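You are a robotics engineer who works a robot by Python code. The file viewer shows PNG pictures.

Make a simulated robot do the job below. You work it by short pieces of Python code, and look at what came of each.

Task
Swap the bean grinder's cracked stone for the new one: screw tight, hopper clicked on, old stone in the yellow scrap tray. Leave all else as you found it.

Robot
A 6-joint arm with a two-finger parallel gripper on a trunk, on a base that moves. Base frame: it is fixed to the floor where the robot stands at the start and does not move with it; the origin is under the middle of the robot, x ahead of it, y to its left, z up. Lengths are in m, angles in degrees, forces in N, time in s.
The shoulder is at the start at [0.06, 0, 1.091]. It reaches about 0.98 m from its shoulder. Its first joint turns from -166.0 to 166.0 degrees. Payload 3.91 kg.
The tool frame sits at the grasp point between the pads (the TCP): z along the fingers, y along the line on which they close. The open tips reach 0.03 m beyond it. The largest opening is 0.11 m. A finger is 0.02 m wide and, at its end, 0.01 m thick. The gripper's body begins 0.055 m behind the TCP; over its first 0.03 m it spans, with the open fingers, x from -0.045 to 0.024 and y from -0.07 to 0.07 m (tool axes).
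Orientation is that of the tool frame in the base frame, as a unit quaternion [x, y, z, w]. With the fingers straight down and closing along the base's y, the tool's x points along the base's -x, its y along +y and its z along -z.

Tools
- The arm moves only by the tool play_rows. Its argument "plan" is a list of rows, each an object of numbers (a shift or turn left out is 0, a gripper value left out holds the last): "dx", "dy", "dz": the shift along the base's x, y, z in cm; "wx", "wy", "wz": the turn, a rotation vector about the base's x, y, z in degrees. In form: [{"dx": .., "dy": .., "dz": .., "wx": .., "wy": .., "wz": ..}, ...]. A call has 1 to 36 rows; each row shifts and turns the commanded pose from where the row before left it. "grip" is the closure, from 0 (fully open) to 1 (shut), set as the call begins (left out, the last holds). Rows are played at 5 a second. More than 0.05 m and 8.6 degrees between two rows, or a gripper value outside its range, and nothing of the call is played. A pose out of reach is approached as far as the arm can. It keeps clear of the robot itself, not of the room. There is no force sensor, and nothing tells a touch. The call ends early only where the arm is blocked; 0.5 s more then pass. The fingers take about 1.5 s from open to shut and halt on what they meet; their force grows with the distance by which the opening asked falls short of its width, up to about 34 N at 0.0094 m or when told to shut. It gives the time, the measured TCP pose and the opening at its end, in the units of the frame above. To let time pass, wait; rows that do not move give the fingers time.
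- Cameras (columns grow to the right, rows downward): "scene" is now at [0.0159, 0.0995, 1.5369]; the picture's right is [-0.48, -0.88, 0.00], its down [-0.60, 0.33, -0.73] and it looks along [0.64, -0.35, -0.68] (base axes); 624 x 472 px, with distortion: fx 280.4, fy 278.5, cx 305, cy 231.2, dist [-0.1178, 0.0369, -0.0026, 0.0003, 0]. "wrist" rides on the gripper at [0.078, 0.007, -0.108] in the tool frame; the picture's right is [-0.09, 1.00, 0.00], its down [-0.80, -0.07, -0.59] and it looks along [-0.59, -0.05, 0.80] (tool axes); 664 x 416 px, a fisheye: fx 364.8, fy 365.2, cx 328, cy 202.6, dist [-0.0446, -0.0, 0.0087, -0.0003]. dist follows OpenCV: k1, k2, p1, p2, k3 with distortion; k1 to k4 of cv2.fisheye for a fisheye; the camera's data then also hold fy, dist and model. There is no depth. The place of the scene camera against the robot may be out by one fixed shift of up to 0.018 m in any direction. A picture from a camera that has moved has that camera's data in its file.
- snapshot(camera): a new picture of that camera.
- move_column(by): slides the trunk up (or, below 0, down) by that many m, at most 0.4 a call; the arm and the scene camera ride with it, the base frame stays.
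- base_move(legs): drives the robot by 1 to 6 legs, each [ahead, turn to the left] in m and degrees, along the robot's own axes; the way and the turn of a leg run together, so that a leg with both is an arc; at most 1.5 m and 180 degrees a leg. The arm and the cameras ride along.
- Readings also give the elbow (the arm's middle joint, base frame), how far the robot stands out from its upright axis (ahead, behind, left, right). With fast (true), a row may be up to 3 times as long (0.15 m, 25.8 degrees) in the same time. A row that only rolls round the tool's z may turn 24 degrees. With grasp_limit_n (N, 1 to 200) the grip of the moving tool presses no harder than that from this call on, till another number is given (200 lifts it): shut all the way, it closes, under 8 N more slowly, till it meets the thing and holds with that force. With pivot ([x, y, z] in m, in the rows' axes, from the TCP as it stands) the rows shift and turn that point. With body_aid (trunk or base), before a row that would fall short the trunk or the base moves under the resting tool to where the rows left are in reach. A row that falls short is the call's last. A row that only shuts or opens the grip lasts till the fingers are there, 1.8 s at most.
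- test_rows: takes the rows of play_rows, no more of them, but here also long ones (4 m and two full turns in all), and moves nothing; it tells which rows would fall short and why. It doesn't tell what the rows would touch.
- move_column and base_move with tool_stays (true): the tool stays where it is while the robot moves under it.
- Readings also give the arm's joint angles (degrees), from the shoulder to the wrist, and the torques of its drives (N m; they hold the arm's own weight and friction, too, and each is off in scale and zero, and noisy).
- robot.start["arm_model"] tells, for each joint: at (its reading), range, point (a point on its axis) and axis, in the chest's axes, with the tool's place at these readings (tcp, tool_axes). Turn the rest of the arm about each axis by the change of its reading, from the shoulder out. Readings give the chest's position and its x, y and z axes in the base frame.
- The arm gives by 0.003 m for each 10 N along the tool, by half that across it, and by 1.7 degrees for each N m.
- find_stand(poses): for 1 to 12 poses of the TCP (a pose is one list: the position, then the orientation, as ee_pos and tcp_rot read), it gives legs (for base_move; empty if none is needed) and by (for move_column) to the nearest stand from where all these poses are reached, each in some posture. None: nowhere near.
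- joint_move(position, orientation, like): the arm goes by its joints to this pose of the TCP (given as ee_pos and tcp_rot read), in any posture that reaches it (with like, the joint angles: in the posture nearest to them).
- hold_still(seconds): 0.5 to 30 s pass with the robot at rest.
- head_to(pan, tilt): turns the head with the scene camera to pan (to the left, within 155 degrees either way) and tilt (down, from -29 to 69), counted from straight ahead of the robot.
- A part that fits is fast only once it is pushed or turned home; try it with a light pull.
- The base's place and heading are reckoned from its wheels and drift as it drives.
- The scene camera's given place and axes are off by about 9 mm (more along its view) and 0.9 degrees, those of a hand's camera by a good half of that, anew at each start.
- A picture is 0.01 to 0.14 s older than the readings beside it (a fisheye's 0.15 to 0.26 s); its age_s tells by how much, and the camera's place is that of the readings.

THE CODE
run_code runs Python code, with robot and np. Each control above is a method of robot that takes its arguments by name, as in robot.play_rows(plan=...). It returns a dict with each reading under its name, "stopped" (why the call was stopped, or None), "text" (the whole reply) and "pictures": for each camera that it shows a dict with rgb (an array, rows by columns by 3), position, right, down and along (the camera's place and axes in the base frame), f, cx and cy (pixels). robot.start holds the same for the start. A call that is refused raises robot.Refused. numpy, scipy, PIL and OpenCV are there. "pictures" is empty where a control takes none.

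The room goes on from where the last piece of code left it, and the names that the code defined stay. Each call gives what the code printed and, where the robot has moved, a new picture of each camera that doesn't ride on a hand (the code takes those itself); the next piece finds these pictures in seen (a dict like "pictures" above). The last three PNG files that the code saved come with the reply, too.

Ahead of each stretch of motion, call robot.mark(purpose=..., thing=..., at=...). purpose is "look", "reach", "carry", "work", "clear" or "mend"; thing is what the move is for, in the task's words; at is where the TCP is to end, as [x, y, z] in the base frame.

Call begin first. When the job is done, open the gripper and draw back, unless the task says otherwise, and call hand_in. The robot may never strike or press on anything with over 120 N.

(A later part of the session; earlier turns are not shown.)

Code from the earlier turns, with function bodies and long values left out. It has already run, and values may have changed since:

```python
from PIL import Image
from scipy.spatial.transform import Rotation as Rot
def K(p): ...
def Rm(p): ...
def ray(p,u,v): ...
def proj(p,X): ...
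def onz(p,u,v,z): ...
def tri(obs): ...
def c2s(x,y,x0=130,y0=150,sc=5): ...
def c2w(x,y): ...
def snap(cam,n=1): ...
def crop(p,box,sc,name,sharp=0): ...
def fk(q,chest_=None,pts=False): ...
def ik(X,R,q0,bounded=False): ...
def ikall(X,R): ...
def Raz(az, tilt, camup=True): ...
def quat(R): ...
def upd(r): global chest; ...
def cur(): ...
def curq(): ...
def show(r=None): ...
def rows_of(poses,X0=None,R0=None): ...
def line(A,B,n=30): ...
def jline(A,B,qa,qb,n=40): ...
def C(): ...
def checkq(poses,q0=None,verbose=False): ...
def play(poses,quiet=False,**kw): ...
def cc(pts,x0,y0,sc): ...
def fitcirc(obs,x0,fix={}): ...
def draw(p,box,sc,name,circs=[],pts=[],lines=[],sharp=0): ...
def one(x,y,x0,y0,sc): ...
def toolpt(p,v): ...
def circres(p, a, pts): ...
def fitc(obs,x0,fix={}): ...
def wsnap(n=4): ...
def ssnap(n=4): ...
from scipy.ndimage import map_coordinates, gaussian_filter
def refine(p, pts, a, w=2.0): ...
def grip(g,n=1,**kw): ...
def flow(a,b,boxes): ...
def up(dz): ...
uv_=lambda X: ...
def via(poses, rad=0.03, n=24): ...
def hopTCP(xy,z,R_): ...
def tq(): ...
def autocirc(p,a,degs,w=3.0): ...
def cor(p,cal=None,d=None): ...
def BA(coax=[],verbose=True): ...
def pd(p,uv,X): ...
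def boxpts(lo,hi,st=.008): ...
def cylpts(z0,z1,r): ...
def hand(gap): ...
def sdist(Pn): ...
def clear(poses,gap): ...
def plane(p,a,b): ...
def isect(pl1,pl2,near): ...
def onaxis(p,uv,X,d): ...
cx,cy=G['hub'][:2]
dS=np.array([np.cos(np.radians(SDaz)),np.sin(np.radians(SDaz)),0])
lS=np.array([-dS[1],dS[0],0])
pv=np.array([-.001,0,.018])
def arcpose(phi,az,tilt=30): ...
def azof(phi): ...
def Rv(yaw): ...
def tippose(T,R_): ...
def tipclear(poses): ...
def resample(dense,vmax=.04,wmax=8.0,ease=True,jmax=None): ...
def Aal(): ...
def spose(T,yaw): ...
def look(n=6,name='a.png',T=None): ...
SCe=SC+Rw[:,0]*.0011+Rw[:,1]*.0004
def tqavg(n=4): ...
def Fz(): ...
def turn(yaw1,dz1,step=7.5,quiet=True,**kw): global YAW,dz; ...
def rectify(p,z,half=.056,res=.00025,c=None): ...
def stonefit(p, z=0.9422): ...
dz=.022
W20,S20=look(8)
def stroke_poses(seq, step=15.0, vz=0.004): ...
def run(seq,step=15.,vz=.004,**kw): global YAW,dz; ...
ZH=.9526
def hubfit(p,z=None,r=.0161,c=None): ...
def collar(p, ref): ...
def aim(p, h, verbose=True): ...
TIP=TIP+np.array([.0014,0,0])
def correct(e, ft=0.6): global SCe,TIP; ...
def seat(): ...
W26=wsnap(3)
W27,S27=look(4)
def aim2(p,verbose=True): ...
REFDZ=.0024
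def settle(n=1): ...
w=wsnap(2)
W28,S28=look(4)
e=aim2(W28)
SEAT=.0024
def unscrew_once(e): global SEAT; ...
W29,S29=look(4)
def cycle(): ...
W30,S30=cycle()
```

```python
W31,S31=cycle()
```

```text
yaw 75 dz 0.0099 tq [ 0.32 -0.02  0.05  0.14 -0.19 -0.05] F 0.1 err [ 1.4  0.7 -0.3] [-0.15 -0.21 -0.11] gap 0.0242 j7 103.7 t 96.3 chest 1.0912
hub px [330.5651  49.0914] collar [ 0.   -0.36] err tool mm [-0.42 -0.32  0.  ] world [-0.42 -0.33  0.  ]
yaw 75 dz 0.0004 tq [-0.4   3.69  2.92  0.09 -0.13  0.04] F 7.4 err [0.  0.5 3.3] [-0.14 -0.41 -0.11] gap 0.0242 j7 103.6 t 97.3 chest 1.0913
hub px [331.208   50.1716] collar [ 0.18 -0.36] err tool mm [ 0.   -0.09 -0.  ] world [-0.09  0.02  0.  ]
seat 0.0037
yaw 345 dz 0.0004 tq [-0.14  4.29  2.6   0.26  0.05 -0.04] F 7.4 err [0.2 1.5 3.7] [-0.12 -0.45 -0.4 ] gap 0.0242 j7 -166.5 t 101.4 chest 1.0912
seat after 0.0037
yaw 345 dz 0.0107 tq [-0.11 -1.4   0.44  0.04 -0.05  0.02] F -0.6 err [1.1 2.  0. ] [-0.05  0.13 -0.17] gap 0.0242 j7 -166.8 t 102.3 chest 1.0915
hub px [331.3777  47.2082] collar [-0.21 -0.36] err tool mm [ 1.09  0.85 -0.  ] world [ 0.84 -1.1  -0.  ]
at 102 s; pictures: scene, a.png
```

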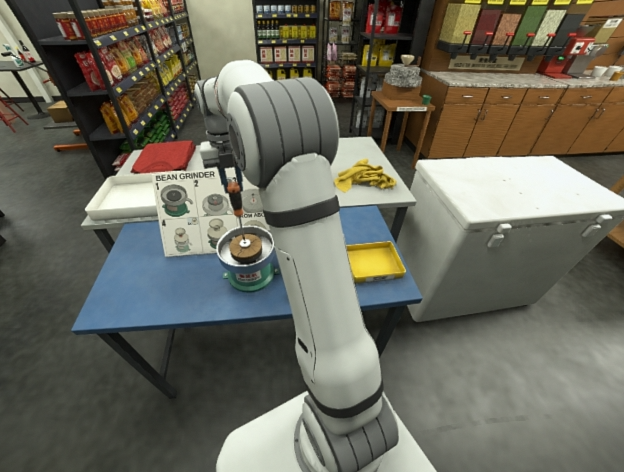

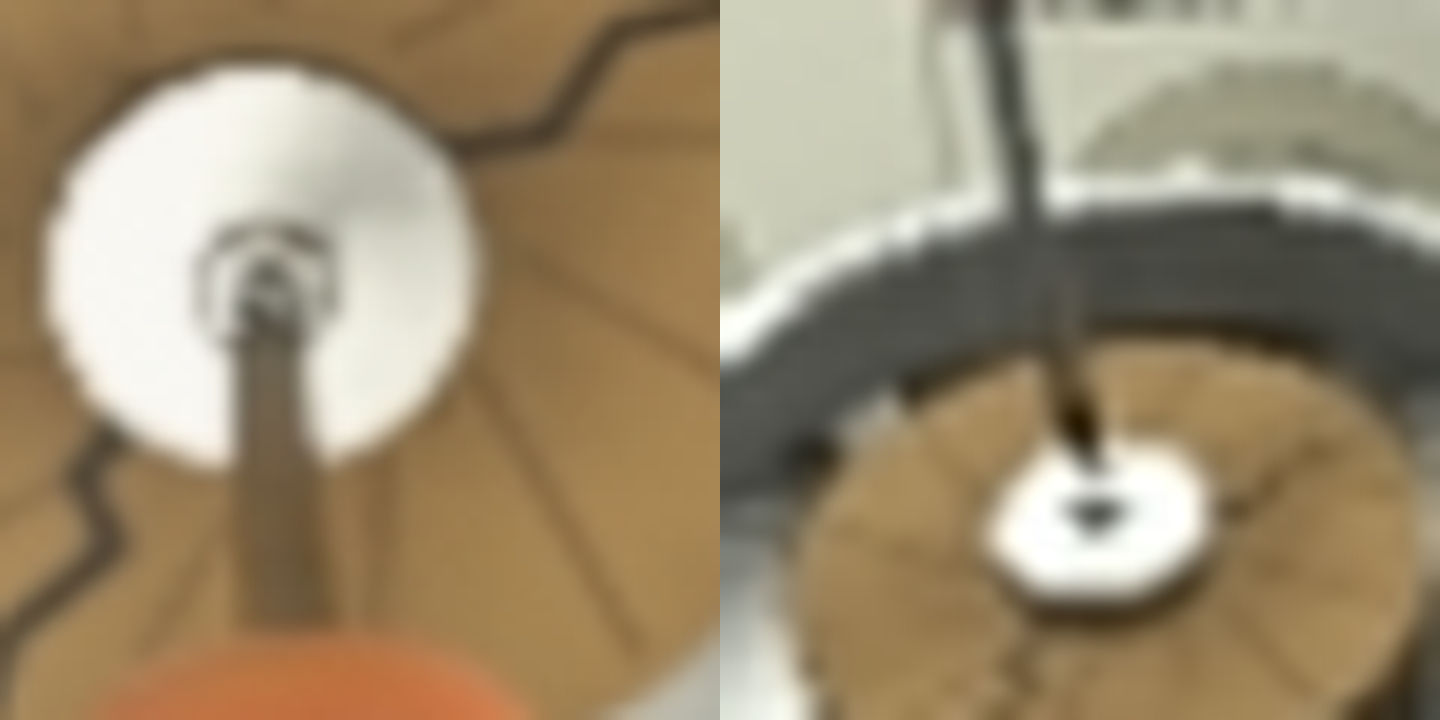

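```python
W32,S32=cycle()
```

```text
yaw 75 dz 0.0102 tq [-0.53 -0.03 -0.16  0.04 -0.04 -0.02] F -0.2 err [ 0.3  0.4 -1.1] [ 0.17  0.12 -0.11] gap 0.0242 j7 103.6 t 105.6 chest 1.0916
hub px [331.7386  49.5281] collar [ 0.02 -0.41] err tool mm [-1.11  0.67  0.04] world [ 0.35 -1.25  0.  ]
yaw 75 dz 0.0007 tq [ 0.16  4.06  2.98  0.17 -0.25  0.  ] F 7.8 err [-0.1  0.2  3.1] [ 0.24 -0.17 -0.11] gap 0.0242 j7 103.5 t 106.8 chest 1.0901
hub px [331.2738  49.8471] collar [ 0.15 -0.42] err tool mm [ 0.08  0.03 -0.  ] world [ 0.05  0.07 -0.  ]
seat 0.0043
yaw 345 dz 0.0007 tq [ 0.63  4.06  3.88 -0.05 -0.08 -0.04] F 9.0 err [0.5 1.5 3.2] [ 0.18 -0.25 -0.29] gap 0.0242 j7 -166.8 t 110.8 chest 1.09
seat after 0.0048
yaw 345 dz 0.0118 tq [-0.18 -0.74  0.1   0.07 -0.1   0.  ] F -0.5 err [ 0.4  1.4 -0.6] [-0.16 -0.2  -0.28] gap 0.0242 j7 -166.7 t 111.8 chest 1.0899
hub px [329.8348  48.1386] collar [-0.38 -0.47] err tool mm [-0.14 -0.39 -0.01] world [-0.04  0.41 -0.  ]
at 112 s; pictures: scene, a.png
```

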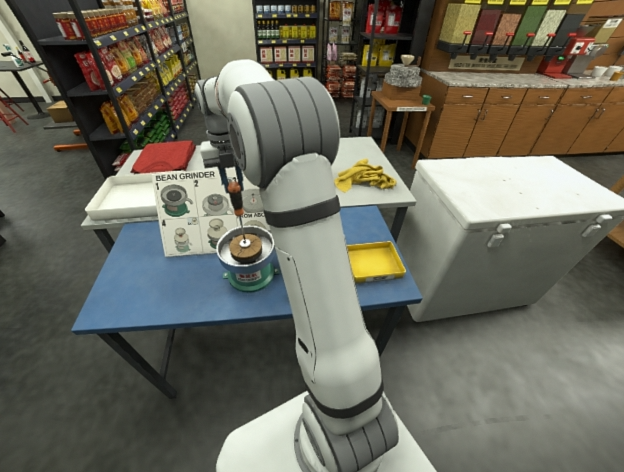

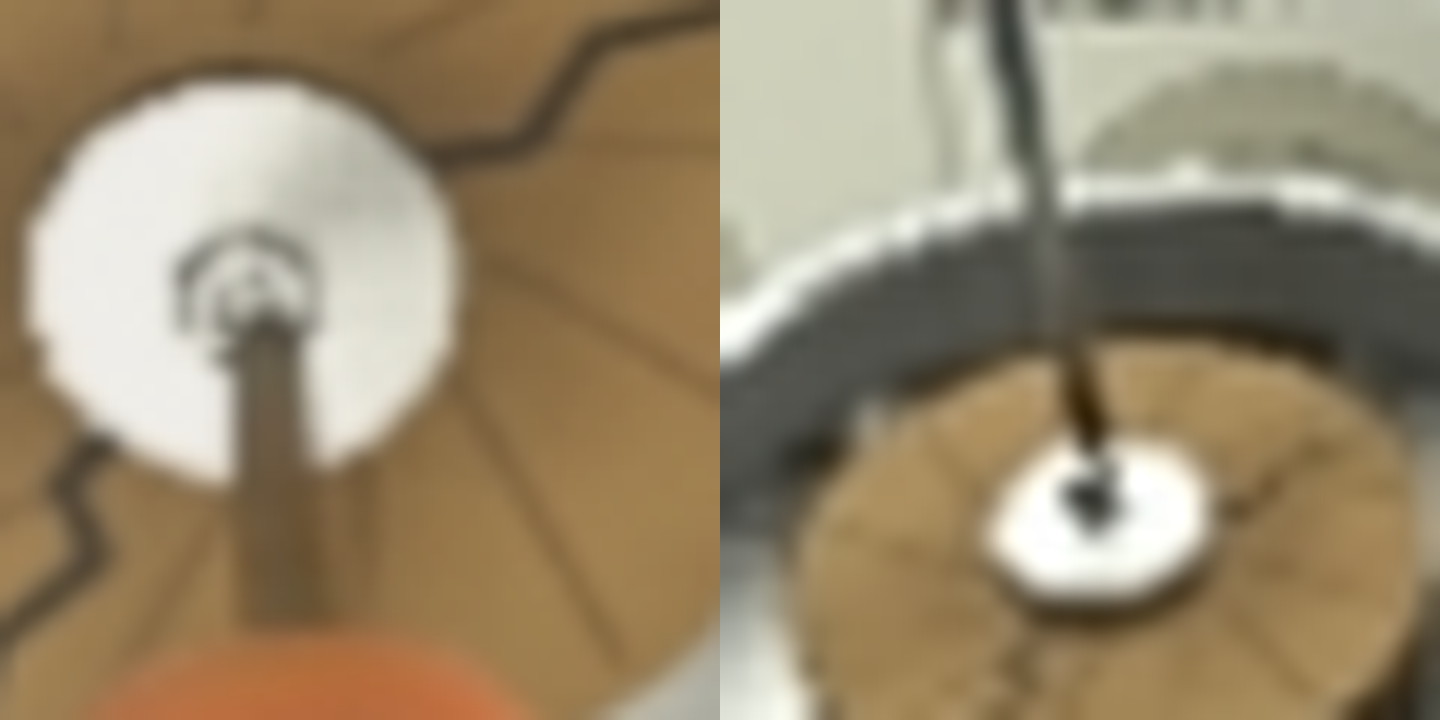

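```python
W33,S33=cycle()
```

```text
yaw 75 dz 0.0113 tq [-0.64 -0.8   0.33  0.15 -0.03 -0.04] F -0.3 err [ 0.5  1.1 -0.1] [ 0.11  0.01 -0.2 ] gap 0.0242 j7 103.4 t 115.1 chest 1.0912
hub px [330.7751  47.8737] collar [-0.09 -0.52] err tool mm [ 0.12  0.08 -0.  ] world [0.11 0.09 0.  ]
yaw 75 dz 0.0018 tq [ 0.46  3.48  1.9   0.22 -0.14 -0.03] F 5.7 err [0.6 2.4 2.9] [-0.02 -0.2  -0.04] gap 0.0242 j7 103.4 t 116.1 chest 1.0907
hub px [331.6062  49.9897] collar [ 0.11 -0.51] err tool mm [-0.26  0.35  0.01] world [ 0.27 -0.34 -0.  ]
seat 0.0044
yaw 345 dz 0.0018 tq [-0.53  4.03  2.79  0.12  0.16 -0.01] F 7.5 err [1.9 1.9 2.4] [-0.01  0.02 -0.17] gap 0.0242 j7 -166.7 t 120.2 chest 1.0906
seat after 0.0052
yaw 345 dz 0.0122 tq [-0.04 -1.53  0.36  0.03 -0.13 -0.02] F -0.9 err [ 0.3  0.9 -1. ] [ 0.25  0.22 -0.18] gap 0.0242 j7 -166.9 t 121.1 chest 1.0914
hub px [330.4117  46.7924] collar [-0.29 -0.53] err tool mm [ 0.94  0.11 -0.02] world [ 0.88 -0.35  0.  ]
at 121 s; pictures: scene, a.png
```

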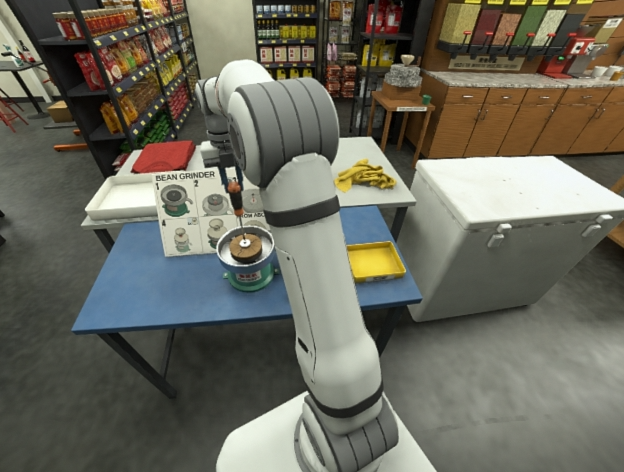

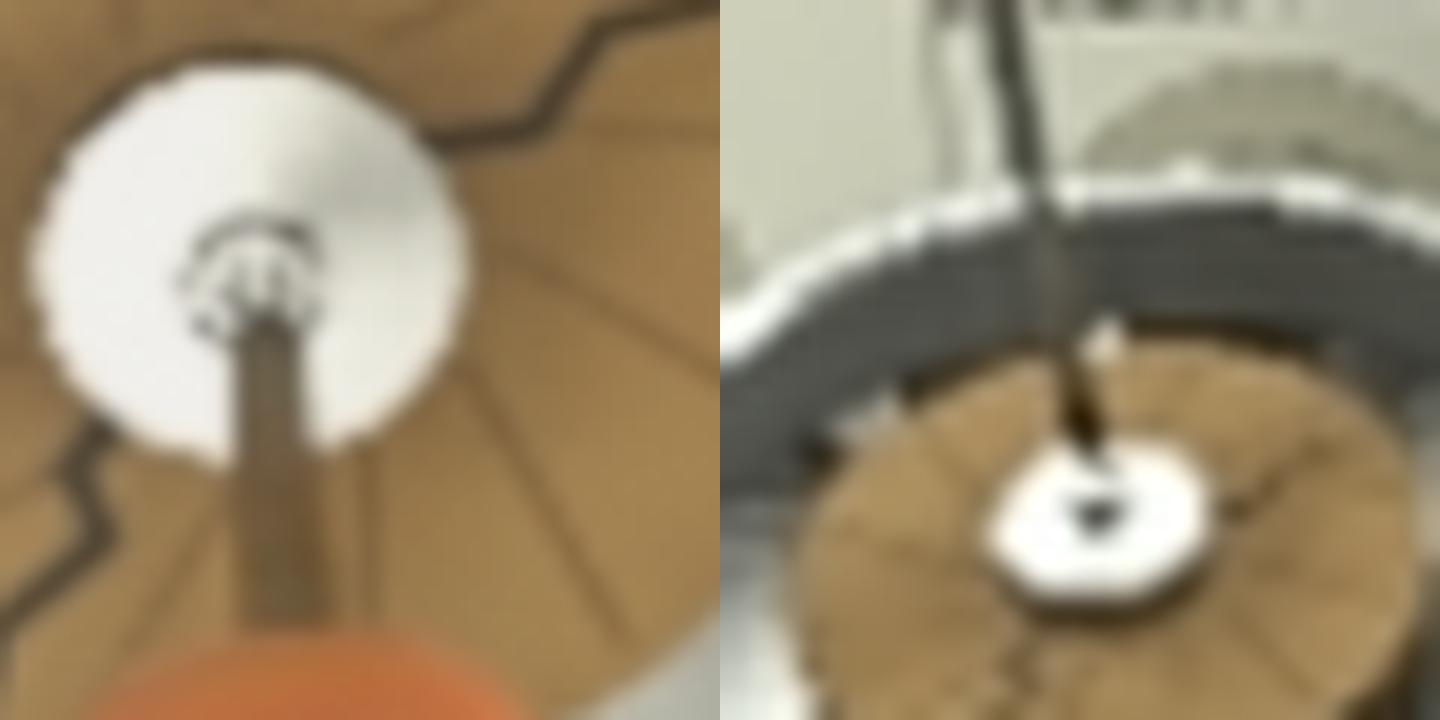

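```python
W34,S34=cycle()
```

```text
yaw 75 dz 0.0117 tq [-0.48 -0.82  0.06  0.03 -0.2  -0.04] F -0.6 err [ 0.6  3.4 -0.1] [-0.21  0.23  0.04] gap 0.0242 j7 103.6 t 124.4 chest 1.0914
hub px [331.3294  47.4565] collar [-0.18 -0.68] err tool mm [0.14 0.72 0.01] world [ 0.73 -0.05 -0.  ]
yaw 75 dz 0.0022 tq [-0.46  2.7   2.41 -0.05 -0.24 -0.03] F 5.8 err [0.2 2.  3.3] [ 0.17 -0.   -0.36] gap 0.0242 j7 103.7 t 125.6 chest 1.0915
hub px [331.7221  49.6458] collar [ 0.12 -0.62] err tool mm [-0.2   0.47  0.02] world [ 0.4  -0.32 -0.  ]
seat 0.0049
yaw 345 dz 0.0022 tq [-0.24  1.18  1.75  0.17  0.09  0.04] F 3.5 err [-0.3  1.2  2.4] [ 0.26 -0.24  0.18] gap 0.0242 j7 -167.2 t 129.6 chest 1.0914
seat after 0.0038
yaw 345 dz 0.0108 tq [-0.16 -0.88  0.23  0.05 -0.06  0.03] F -0.5 err [1.3 0.4 1. ] [ 0.18  0.   -0.06] gap 0.0242 j7 -167.0 t 130.6 chest 1.0914
hub px [330.6051  47.7493] collar [-0.3  -0.67] err tool mm [0.13 0.21 0.  ] world [ 0.07 -0.24 -0.  ]
at 131 s; pictures: scene, a.png
```

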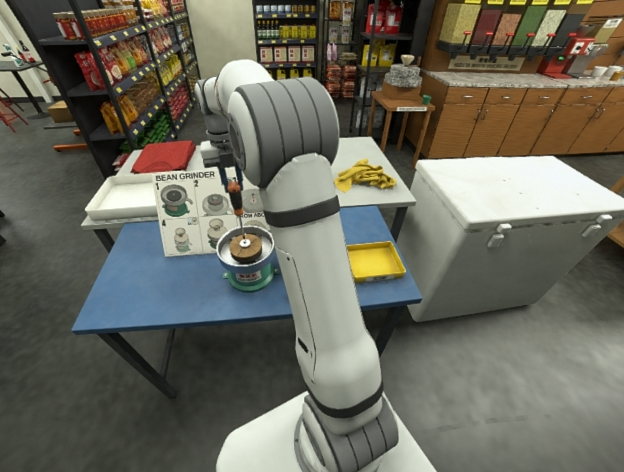

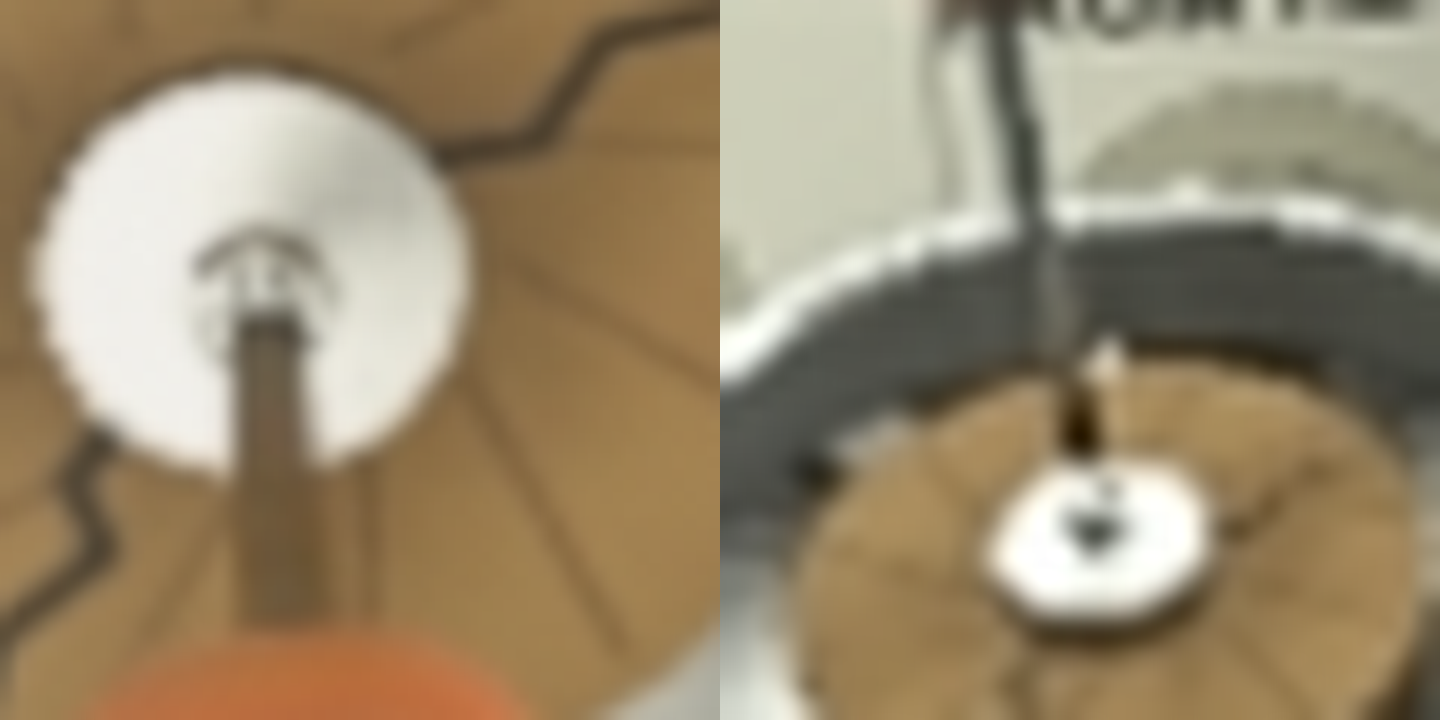

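```python
from scipy.optimize import minimize
def ringfit(p):
    a,rms=hubfit(p); c0=proj(cor(p),a[:3])[0]; g=p['rgb'].astype(float).mean(2)
    th=np.radians(np.arange(-30,211,5))
    def f(v,r=5.45):
        x=c0[0]+v[0]+r*np.cos(th);y=c0[1]+v[1]-r*np.sin(th); return map_coordinates(g,[y,x],order=3).mean()
    best=min(((f((u,v)),u,v) for u in np.arange(-1.5,1.51,.1) for v in np.arange(-.5,3.6,.1)))
    return np.round(best[1:],2)
tiles=[]
for n,p in [('20',W20),('27',W27),('29',W29),('30',W30),('31',W31),('32',W32),('33',W33),('34',W34)]:
    print(n,ringfit(p))
    a,rms=hubfit(p); tiles.append(rectify(p,ZH,.011,.000065,c=a[:2])[0])
Image.fromarray(np.vstack([np.hstack(tiles[:4]),np.hstack(tiles[4:])])).save('a.png')
tiles=[np.array(Image.fromarray(p['rgb']).crop((236,232,254,252)).resize((342,380),Image.LANCZOS)) for p in (S20,S27,S29,S30,S31,S32,S33,S34)]
Image.fromarray(np.vstack([np.hstack(tiles[:4]),np.hstack(tiles[4:])])).save('b.png')
```

```text
20 [0.2 0.8]
27 [-0.1  1. ]
29 [0.1 1.2]
30 [0.  1.4]
31 [0.3 1.6]
32 [0.3 1.5]
33 [0.4 1.7]
34 [0.7 2. ]
at 131 s; pictures: a.png, b.png
```

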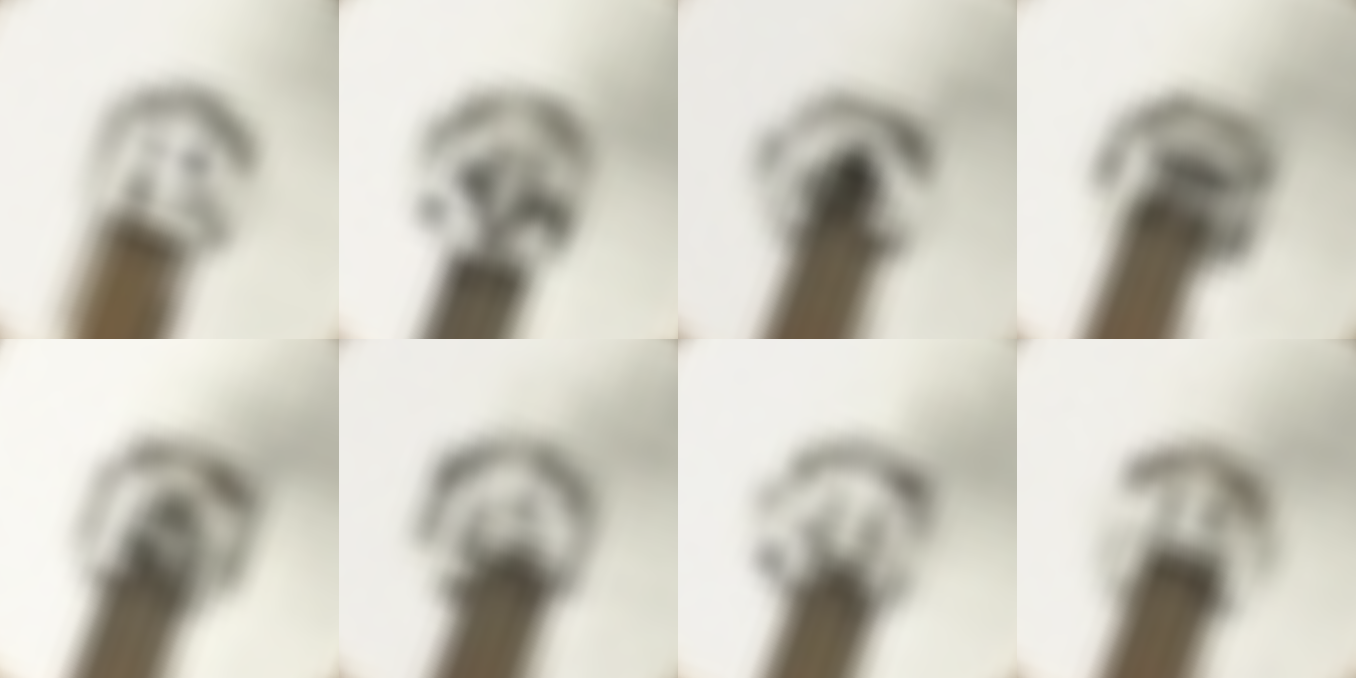

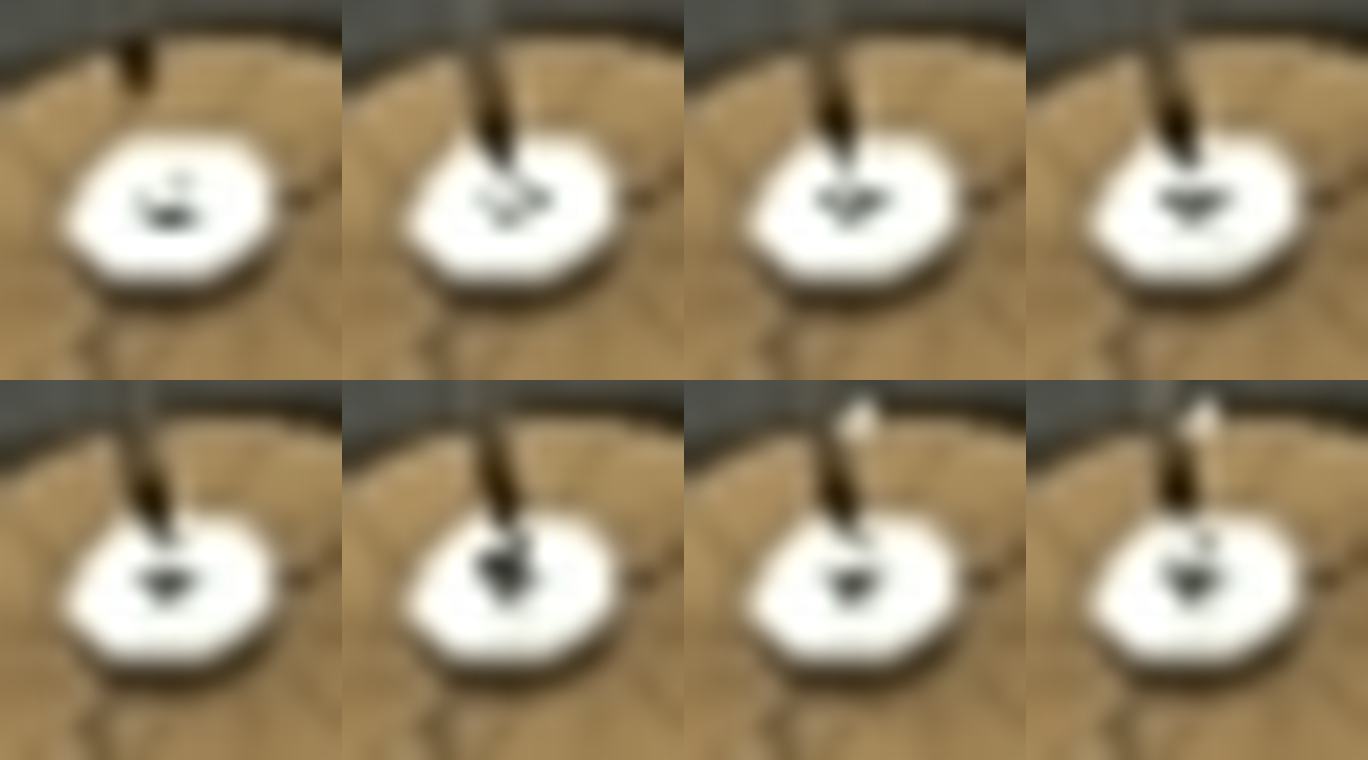

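```python
SEAT=.0055
W35,S35=cycle(); print(ringfit(W35))
```

```text
yaw 75 dz 0.012 tq [ 0.3  -0.39 -0.29  0.15 -0.03 -0.04] F -0.8 err [ 0.1  1.1 -0.8] [-0.19 -0.28 -0.11] gap 0.0242 j7 103.6 t 133.9 chest 1.0914
hub px [329.9878  47.9671] collar [-0.12 -0.77] err tool mm [-0.45 -0.62 -0.01] world [-0.71 -0.27 -0.  ]
yaw 75 dz 0.0025 tq [-0.04  3.32  2.54  0.35  0.19 -0.04] F 6.5 err [-0.8  1.8  2.5] [-0.17 -0.34  0.05] gap 0.0242 j7 103.6 t 135.2 chest 1.0915
hub px [330.7721  49.5657] collar [ 0.01 -0.76] err tool mm [-0.42 -0.24  0.  ] world [-0.34 -0.35  0.  ]
seat 0.0055
yaw 345 dz 0.0025 tq [ 0.38  2.18  1.82  0.08  0.35 -0.03] F 4.5 err [-0.7  1.7  1.1] [ 0.21 -0.15  0.17] gap 0.0242 j7 -167.2 t 139.1 chest 1.0914
seat after 0.0045
yaw 345 dz 0.0115 tq [-0.17 -0.77 -0.12  0.08  0.05  0.04] F -0.9 err [-0.7  1.3 -0.6] [ 0.15  0.32 -0.18] gap 0.0242 j7 -166.8 t 140.0 chest 1.0914
hub px [330.6643  45.8283] collar [-0.26 -0.77] err tool mm [ 1.67  0.34 -0.03] world [ 1.52 -0.76  0.  ]
[-0.1  2. ]
at 140 s; pictures: scene, a.png
```

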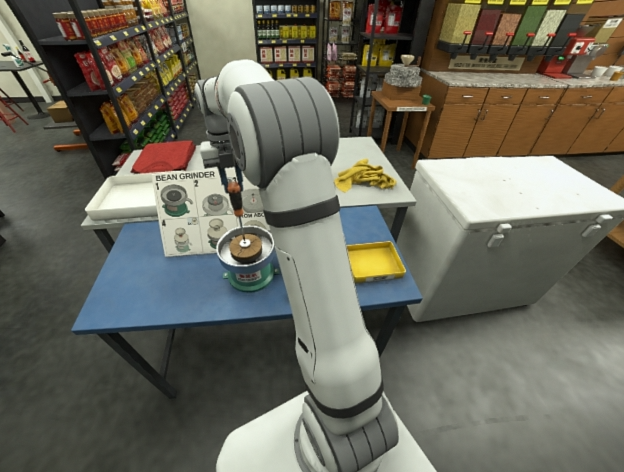

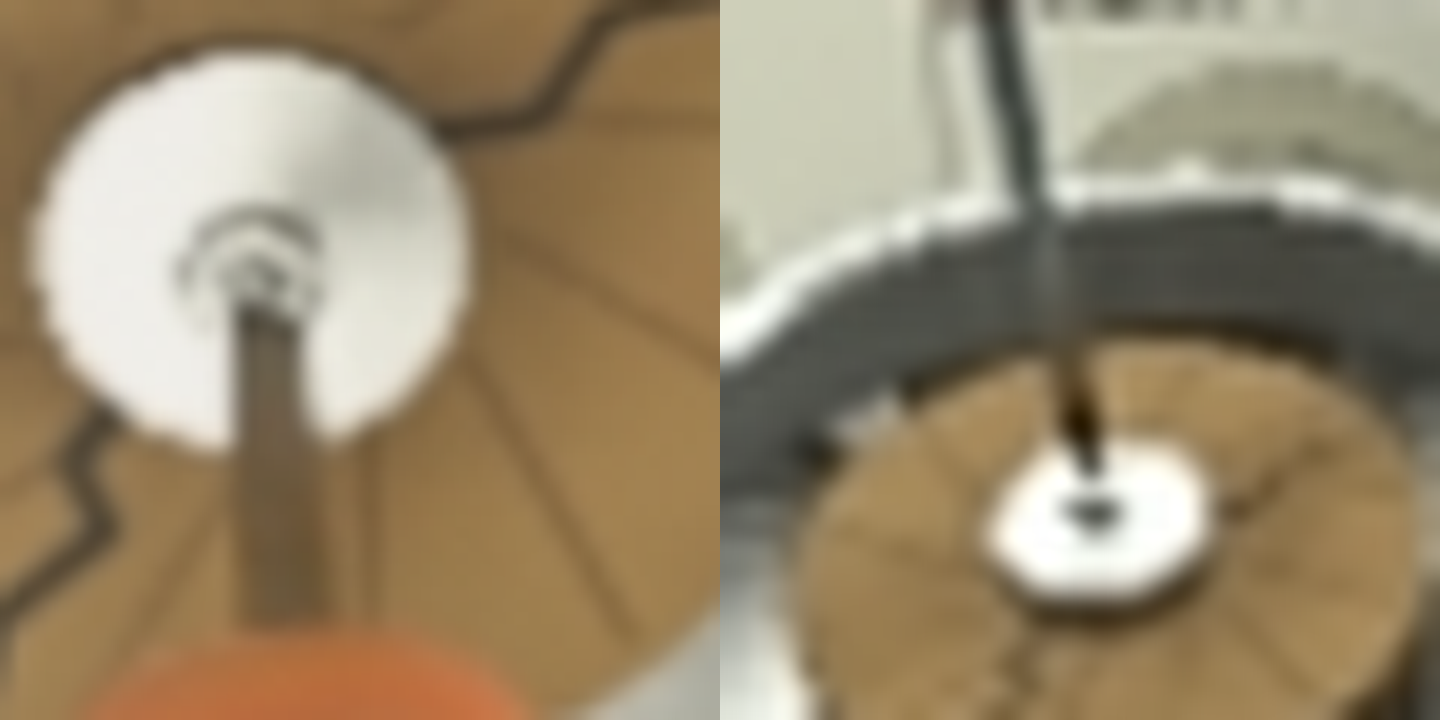

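```python
print(TIP,SCe)
TpL=np.array([.6573,.3128,0])+dS*.014; TpL[2]=.8025
def laypose(phi,az,tilt=30,T=None):
    T=TpL if T is None else T
    R_=Raz(az,tilt); return (T-Raz(az,phi)[:,2]*.188-R_@pv,R_)
def rollz(R_,a): return R_@Rot.from_euler('z',a,degrees=True).as_matrix()
def unwind_path(first,dense,roll0,frac=.75):
    # dense path with an extra roll about the tool's z that fades out along it
    s=np.r_[0,np.cumsum([np.linalg.norm(b[0]-a[0]) for a,b in zip(dense[:-1],dense[1:])])]; u=np.clip(s/(s[-1]*frac),0,1)
    return [(X,rollz(R,roll0*(1-k))) for (X,R),k in zip(dense,u)]
X0,R0=C(); Rstart=rollz(R0,+333)   # same hand, unwound to yaw 12
E=laypose(30,51); E=(E[0]+[0,0,.004],E[1])
M2=tippose([.625,.06,1.005],Raz(30,78)); M1=tippose([.66,.285,.87],Raz(50,38))
d0=via([(X0+[0,0,.02],Rstart),M2,M1,E],[.06,.05],n=40)
dense=[C()]+unwind_path(None,d0,-333)
P=resample(dense,vmax=.035,wmax=20,jmax=14); Q=checkq(P,verbose=True); clear(P,.025); tipclear(P)
arc=[laypose(f,51+7.5*np.clip((20-f)/15.5,0,1)) for f in np.linspace(30,4.6,30)]; clear(arc,.032); print(arc[-1][0])
```

```text
[ 0.0034 -0.0038  0.207 ] [ 0.6211 -0.029   0.9565]
[ 0.6229 -0.0279  1.1871] [   3.   25.   78.   -1.   78. -167.]
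[ 0.6198 -0.0227  1.1961] [   2.   23.   79.   -1.   78. -162.]
[ 0.6123 -0.0098  1.1982] [   1.   21.   83.    1.   74. -148.]
[0.6049 0.0035 1.1984] [   1.   18.   86.    2.   70. -134.]
[0.5979 0.017  1.196 ] [  -0.   16.   90.    4.   66. -121.]
[0.5916 0.0301 1.1905] [  -1.   14.   94.    7.   62. -107.]
[0.5865 0.0421 1.1819] [ -1.  12.  98.  10.  57. -93.]
[0.5826 0.0526 1.171 ] [ -2.  11. 102.  13.  52. -79.]
[0.5799 0.0615 1.1583] [ -2.  11. 105.  17.  48. -66.]
[0.5779 0.0696 1.1444] [ -2.  11. 108.  21.  44. -52.]
[0.5758 0.0782 1.1295] [ -2.  11. 111.  26.  39. -38.]
[0.5736 0.0873 1.1138] [ -2.  11. 114.  33.  35. -25.]
[0.5714 0.0964 1.098 ] [ -3.  12. 117.  41.  32. -14.]
[0.5691 0.1055 1.0823] [ -3.  13. 120.  52.  29.  -5.]
[0.5669 0.1146 1.0666] [ -3.  14. 122.  64.  28.   2.]
[0.5647 0.1237 1.0508] [ -3.  16. 124.  77.  28.   9.]
[0.5624 0.1327 1.0351] [ -4.  18. 126.  89.  29.  15.]
[0.5604 0.1414 1.0193] [ -4.  20. 128. 100.  31.  24.]
[0.5586 0.1496 1.0033] [ -4.  23. 129. 108.  34.  34.]
[0.556  0.1627 0.9744] [ -5.  28. 130. 119.  40.  24.]
[0.5541 0.175  0.9425] [ -6.  34. 131. 127.  47.  14.]
[0.553  0.1825 0.9216] [ -7.  38. 131. 130.  51.  10.]
[0.5524 0.1866 0.9104] [ -7.  40. 130. 132.  54.   8.]
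n 23 joint margin 4.7 ik err 0.0 max step [ 0.9  5.9  3.9 13.   6.5 13.7] end [ -7.1  40.3 130.4 131.8  53.6   8. ]
{'table': (0.0877, 'fing', 22), 'grinder': (0.0338, 'palm', 20), 'hopper': (0.244, 'wrist', 22), 'card': (0.2441, 'palm', 22)}
tool {'table': (0.0108, 22), 'grinder': (0.034, 0), 'hopper': (0.1834, 0), 'card': (0.1879, 0)}
{'table': (0.0048, 'fing', 29), 'grinder': (0.0112, 'palm', 29), 'hopper': (0.1645, 'wrist', 29), 'card': (0.18, 'palm', 29)}
[0.5585 0.1523 0.8274]
at 140 s; pictures: none, as the robot has not moved
```

```python
E=laypose(28.5,51)
d0=via([(X0+[0,0,.02],Rstart),M2,M1,E],[.06,.05],n=40)
dense=[C()]+unwind_path(None,d0,-333,.9)
P=resample(dense,vmax=.035,wmax=20,jmax=14); Q=checkq(P); tipclear(P)
robot.mark(purpose='carry',thing='screwdriver',at=arc[-1][0].tolist())
r=play(P,fast=True)
W36=wsnap(2); print(collar(W36,W26))
arc=[laypose(f,51+7.5*np.clip((20-f)/15.5,0,1)) for f in np.linspace(28.5,7,30)]
r=play([C()]*2+resample(arc,vmax=.012),grip=1.0,grasp_limit_n=4.0)
W37=wsnap(2);S37=ssnap(2)
crop(W37,(200,0,520,260),4,'a.png');crop(S37,(135,220,295,330),8,'c.png')
```

```text
n 21 joint margin 4.7 ik err 0.0 max step [ 1.   4.   5.1 13.7  6.1 13.7] end [ -6.9  41.6 130.4 132.2  54.4   6.9]
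tool {'table': (0.0025, 20), 'grinder': (0.034, 0), 'hopper': (0.1834, 0), 'card': (0.1867, 20)}
t 144.6 stop None X [0.5513 0.1864 0.9029] err mm [0.4 1.7 0.8] rot err [ 0.28 -0.03 -0.27] gap 0.0242 
  q [-7.2, 41.6, 0.0, 130.5, 132.9, 54.8, 6.8] tq [-0.25, -21.31, 0.35, -2.61, -0.03, 0.7, 0.11] chest z 1.0914
[-0.1082  0.3516]
t 147.1 stop None X [0.5557 0.1567 0.8361] err mm [0.3 1.5 0.8] rot err [ 0.33 -0.31  0.06] gap 0.0248 
  q [-1.0, 52.6, 0.0, 124.3, 122.2, 58.8, 3.0] tq [-0.28, -21.62, 0.38, -1.98, 0.14, 0.42, 0.12] chest z 1.0914
at 147 s; pictures: scene, a.png, c.png
```

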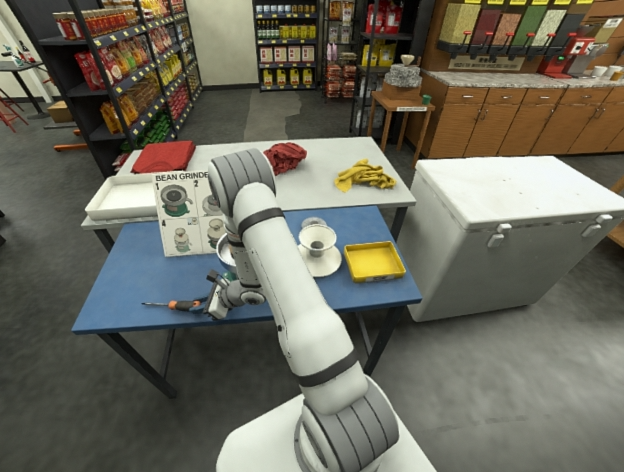

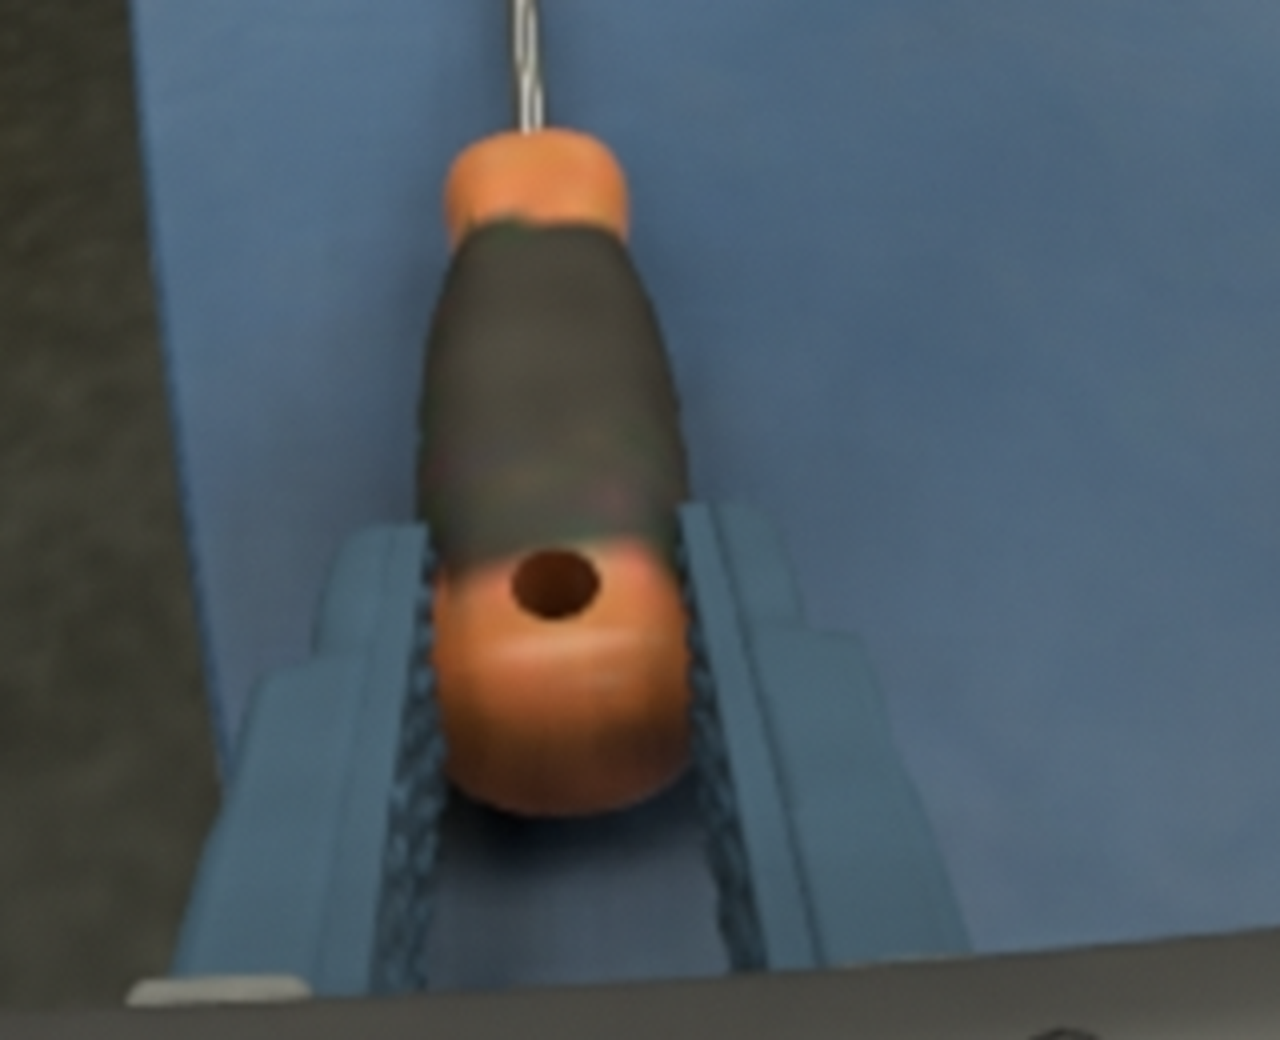

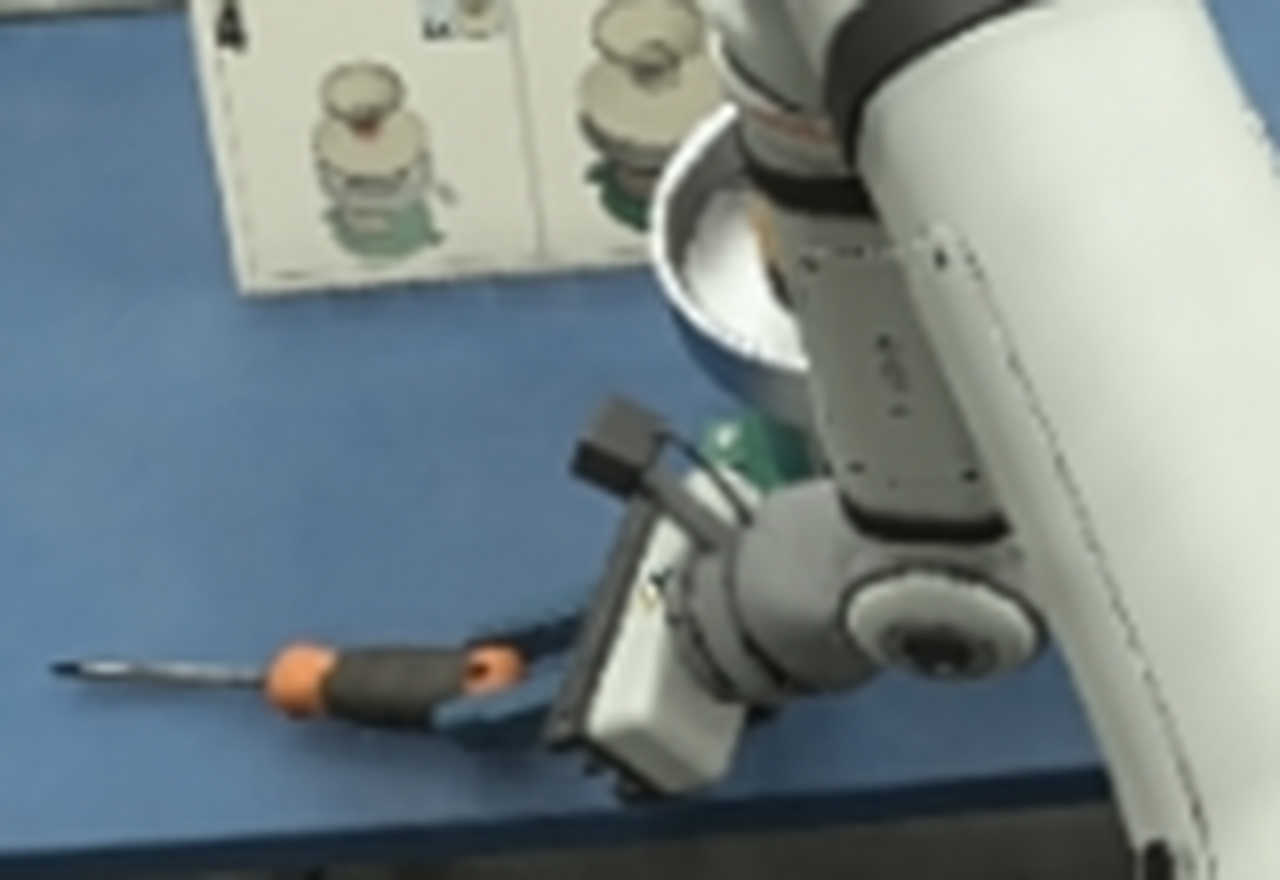

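```python
LAY=laypose(4.6,58.5)
r=play(resample(line(C(),LAY),vmax=.005,ease=False))
robot.mark(purpose='clear',thing='screwdriver',at=(LAY[0]+dS*.03+lS*.012+[0,0,.05]).tolist())
grip(0.48,grasp_limit_n=200)
W38=wsnap(3);S38=ssnap(3)
crop(W38,(200,0,520,260),4,'a.png');crop(S38,(135,220,295,330),8,'c.png')
for yaw in (50,90,110,140,180): print(yaw,[q for q in ikall(np.array([cx,cy,.985]),Rv(yaw)) if q[0][4]>0],[q for q in ikall(np.array([.727,-.335,.86]),Rv(yaw)) if q[0][4]>0])
```

```text
t 147.8 stop None X [0.5563 0.153  0.8318] err mm [-2.3  0.8  4.4] rot err [ 0.83 -0.2   0.25] gap 0.0248 
  q [-0.1, 53.6, 0.0, 122.9, 119.4, 59.0, 3.9] tq [1.49, -16.41, 0.42, -2.94, 1.27, -2.13, 0.01] chest z 1.0915
t 148.8 stop None X [0.5585 0.1544 0.8269] err mm [-0.1  2.2 -0.5] rot err [-0.    0.17  0.04] gap 0.0566 
  q [-0.4, 53.7, 0.0, 122.7, 120.0, 58.1, 3.7] tq [-0.59, -23.61, 0.34, -1.42, 0.15, 0.88, 0.04] chest z 1.0921
50 [(array([  2.9,  34.2,  96.3,  -0. ,  49.5, 127.1]), True)] [(array([ 26.7,  72.3,  41.2,  -0. ,  66.5, 103.3]), True)]
90 [(array([ 2.9, 34.2, 96.3, -0. , 49.5, 87.1]), True)] [(array([26.7, 72.3, 41.2, -0. , 66.5, 63.3]), True)]
110 [(array([ 2.9, 34.2, 96.3, -0. , 49.5, 67.1]), True)] [(array([26.7, 72.3, 41.2, -0. , 66.5, 43.3]), True)]
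140 [(array([ 2.9, 34.2, 96.3, -0. , 49.5, 37.1]), True)] [(array([26.7, 72.3, 41.2, -0. , 66.5, 13.3]), True)]
180 [(array([ 2.9, 34.2, 96.3, -0. , 49.5, -2.9]), True)] [(array([ 26.7,  72.3,  41.2,  -0. ,  66.5, -26.7]), True)]
at 149 s; pictures: scene, a.png, c.png
```

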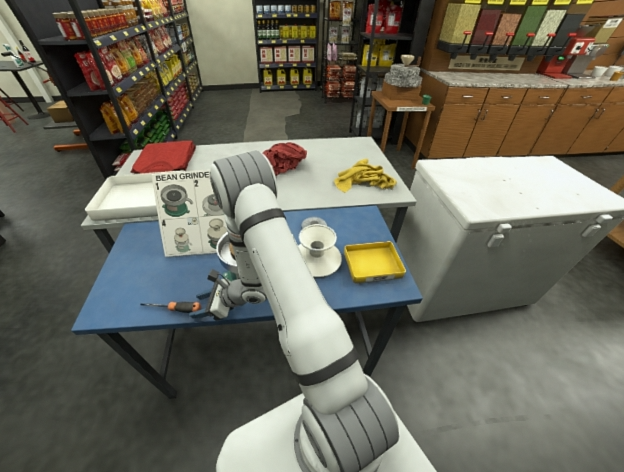

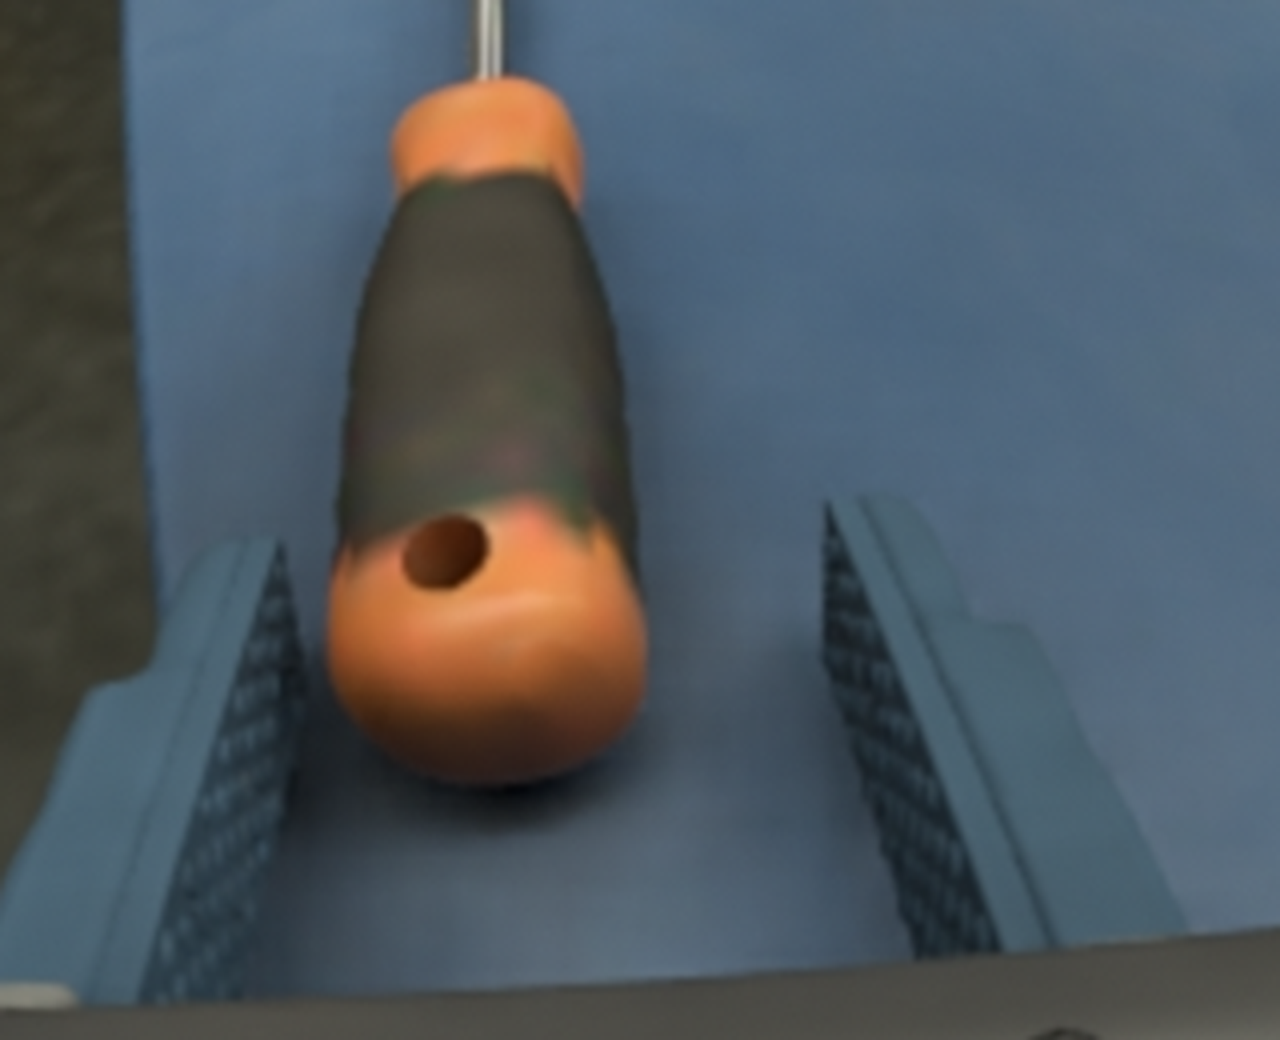

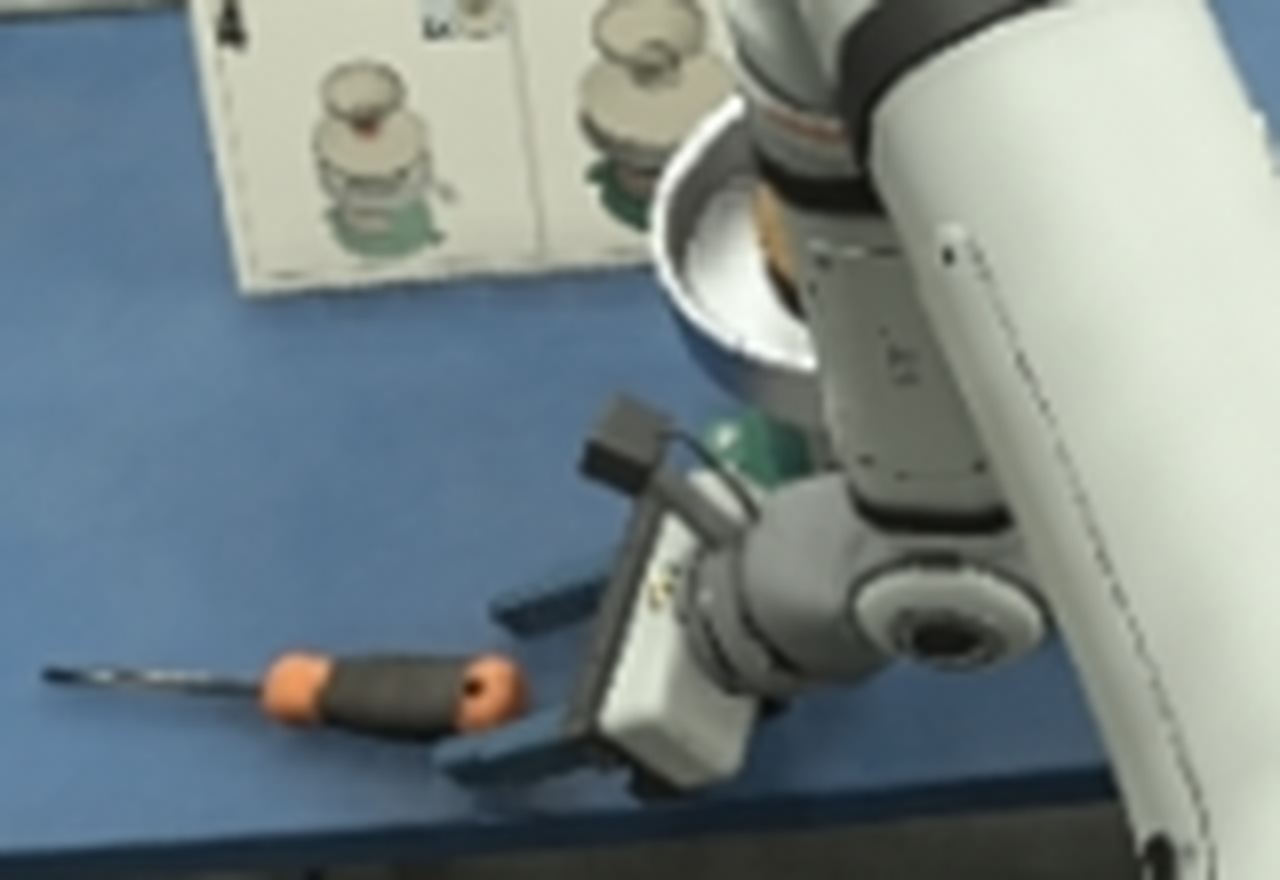

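```python
YS=100.
A1=(LAY[0]+dS*.03+lS*.012+[0,0,.05],LAY[1]); A2=(LAY[0]+dS*.035+lS*.02+[0,0,.16],Raz(60,40)); A3=(np.array([cx-.005,cy+.03,1.06]),Raz(92,82)); A4=(np.array([cx,cy,1.015]),Rv(YS))
r=play(resample(line(C(),A1),vmax=.02,ease=False),quiet=True)
P=resample(via([C(),A2,A3,A4],[.08,.03]),vmax=.04,jmax=14); checkq(P); clear(P,.04)
W39=wsnap(3)
robot.mark(purpose='reach',thing='screw',at=[cx,cy,.985])
r=play(P,grip=.72)
W40=wsnap(6)
draw(cor(W40),(260,70,420,210),8,'a.png',pts=[[cx,cy,.9526],[cx,cy,.961]])
crop(W39,(200,0,520,260),4,'b.png')
```

```text
n 14 joint margin 21.5 ik err 0.0 max step [ 1.4  6.5  4.7 13.   6.6 11.4] end [ 2.9 31.9 95.  -0.  53.1 77.1]
{'table': (0.0673, 'fing', 0), 'grinder': (0.021, 'palm', 0), 'hopper': (0.1704, 'fing', 13), 'card': (0.1637, 'fing', 13)}
t 153.2 stop None X [ 0.6214 -0.0242  1.0137] err mm [ 0.2  2.8 -1.3] rot err [-0.25  0.06 -0.02] gap 0.031 
  q [2.5, 31.9, 0.0, 95.0, -0.1, 53.1, 77.6] tq [-0.68, -23.0, 0.36, -6.84, -0.05, -0.17, 0.05] chest z 1.0922
at 153 s; pictures: scene, a.png, b.png
```

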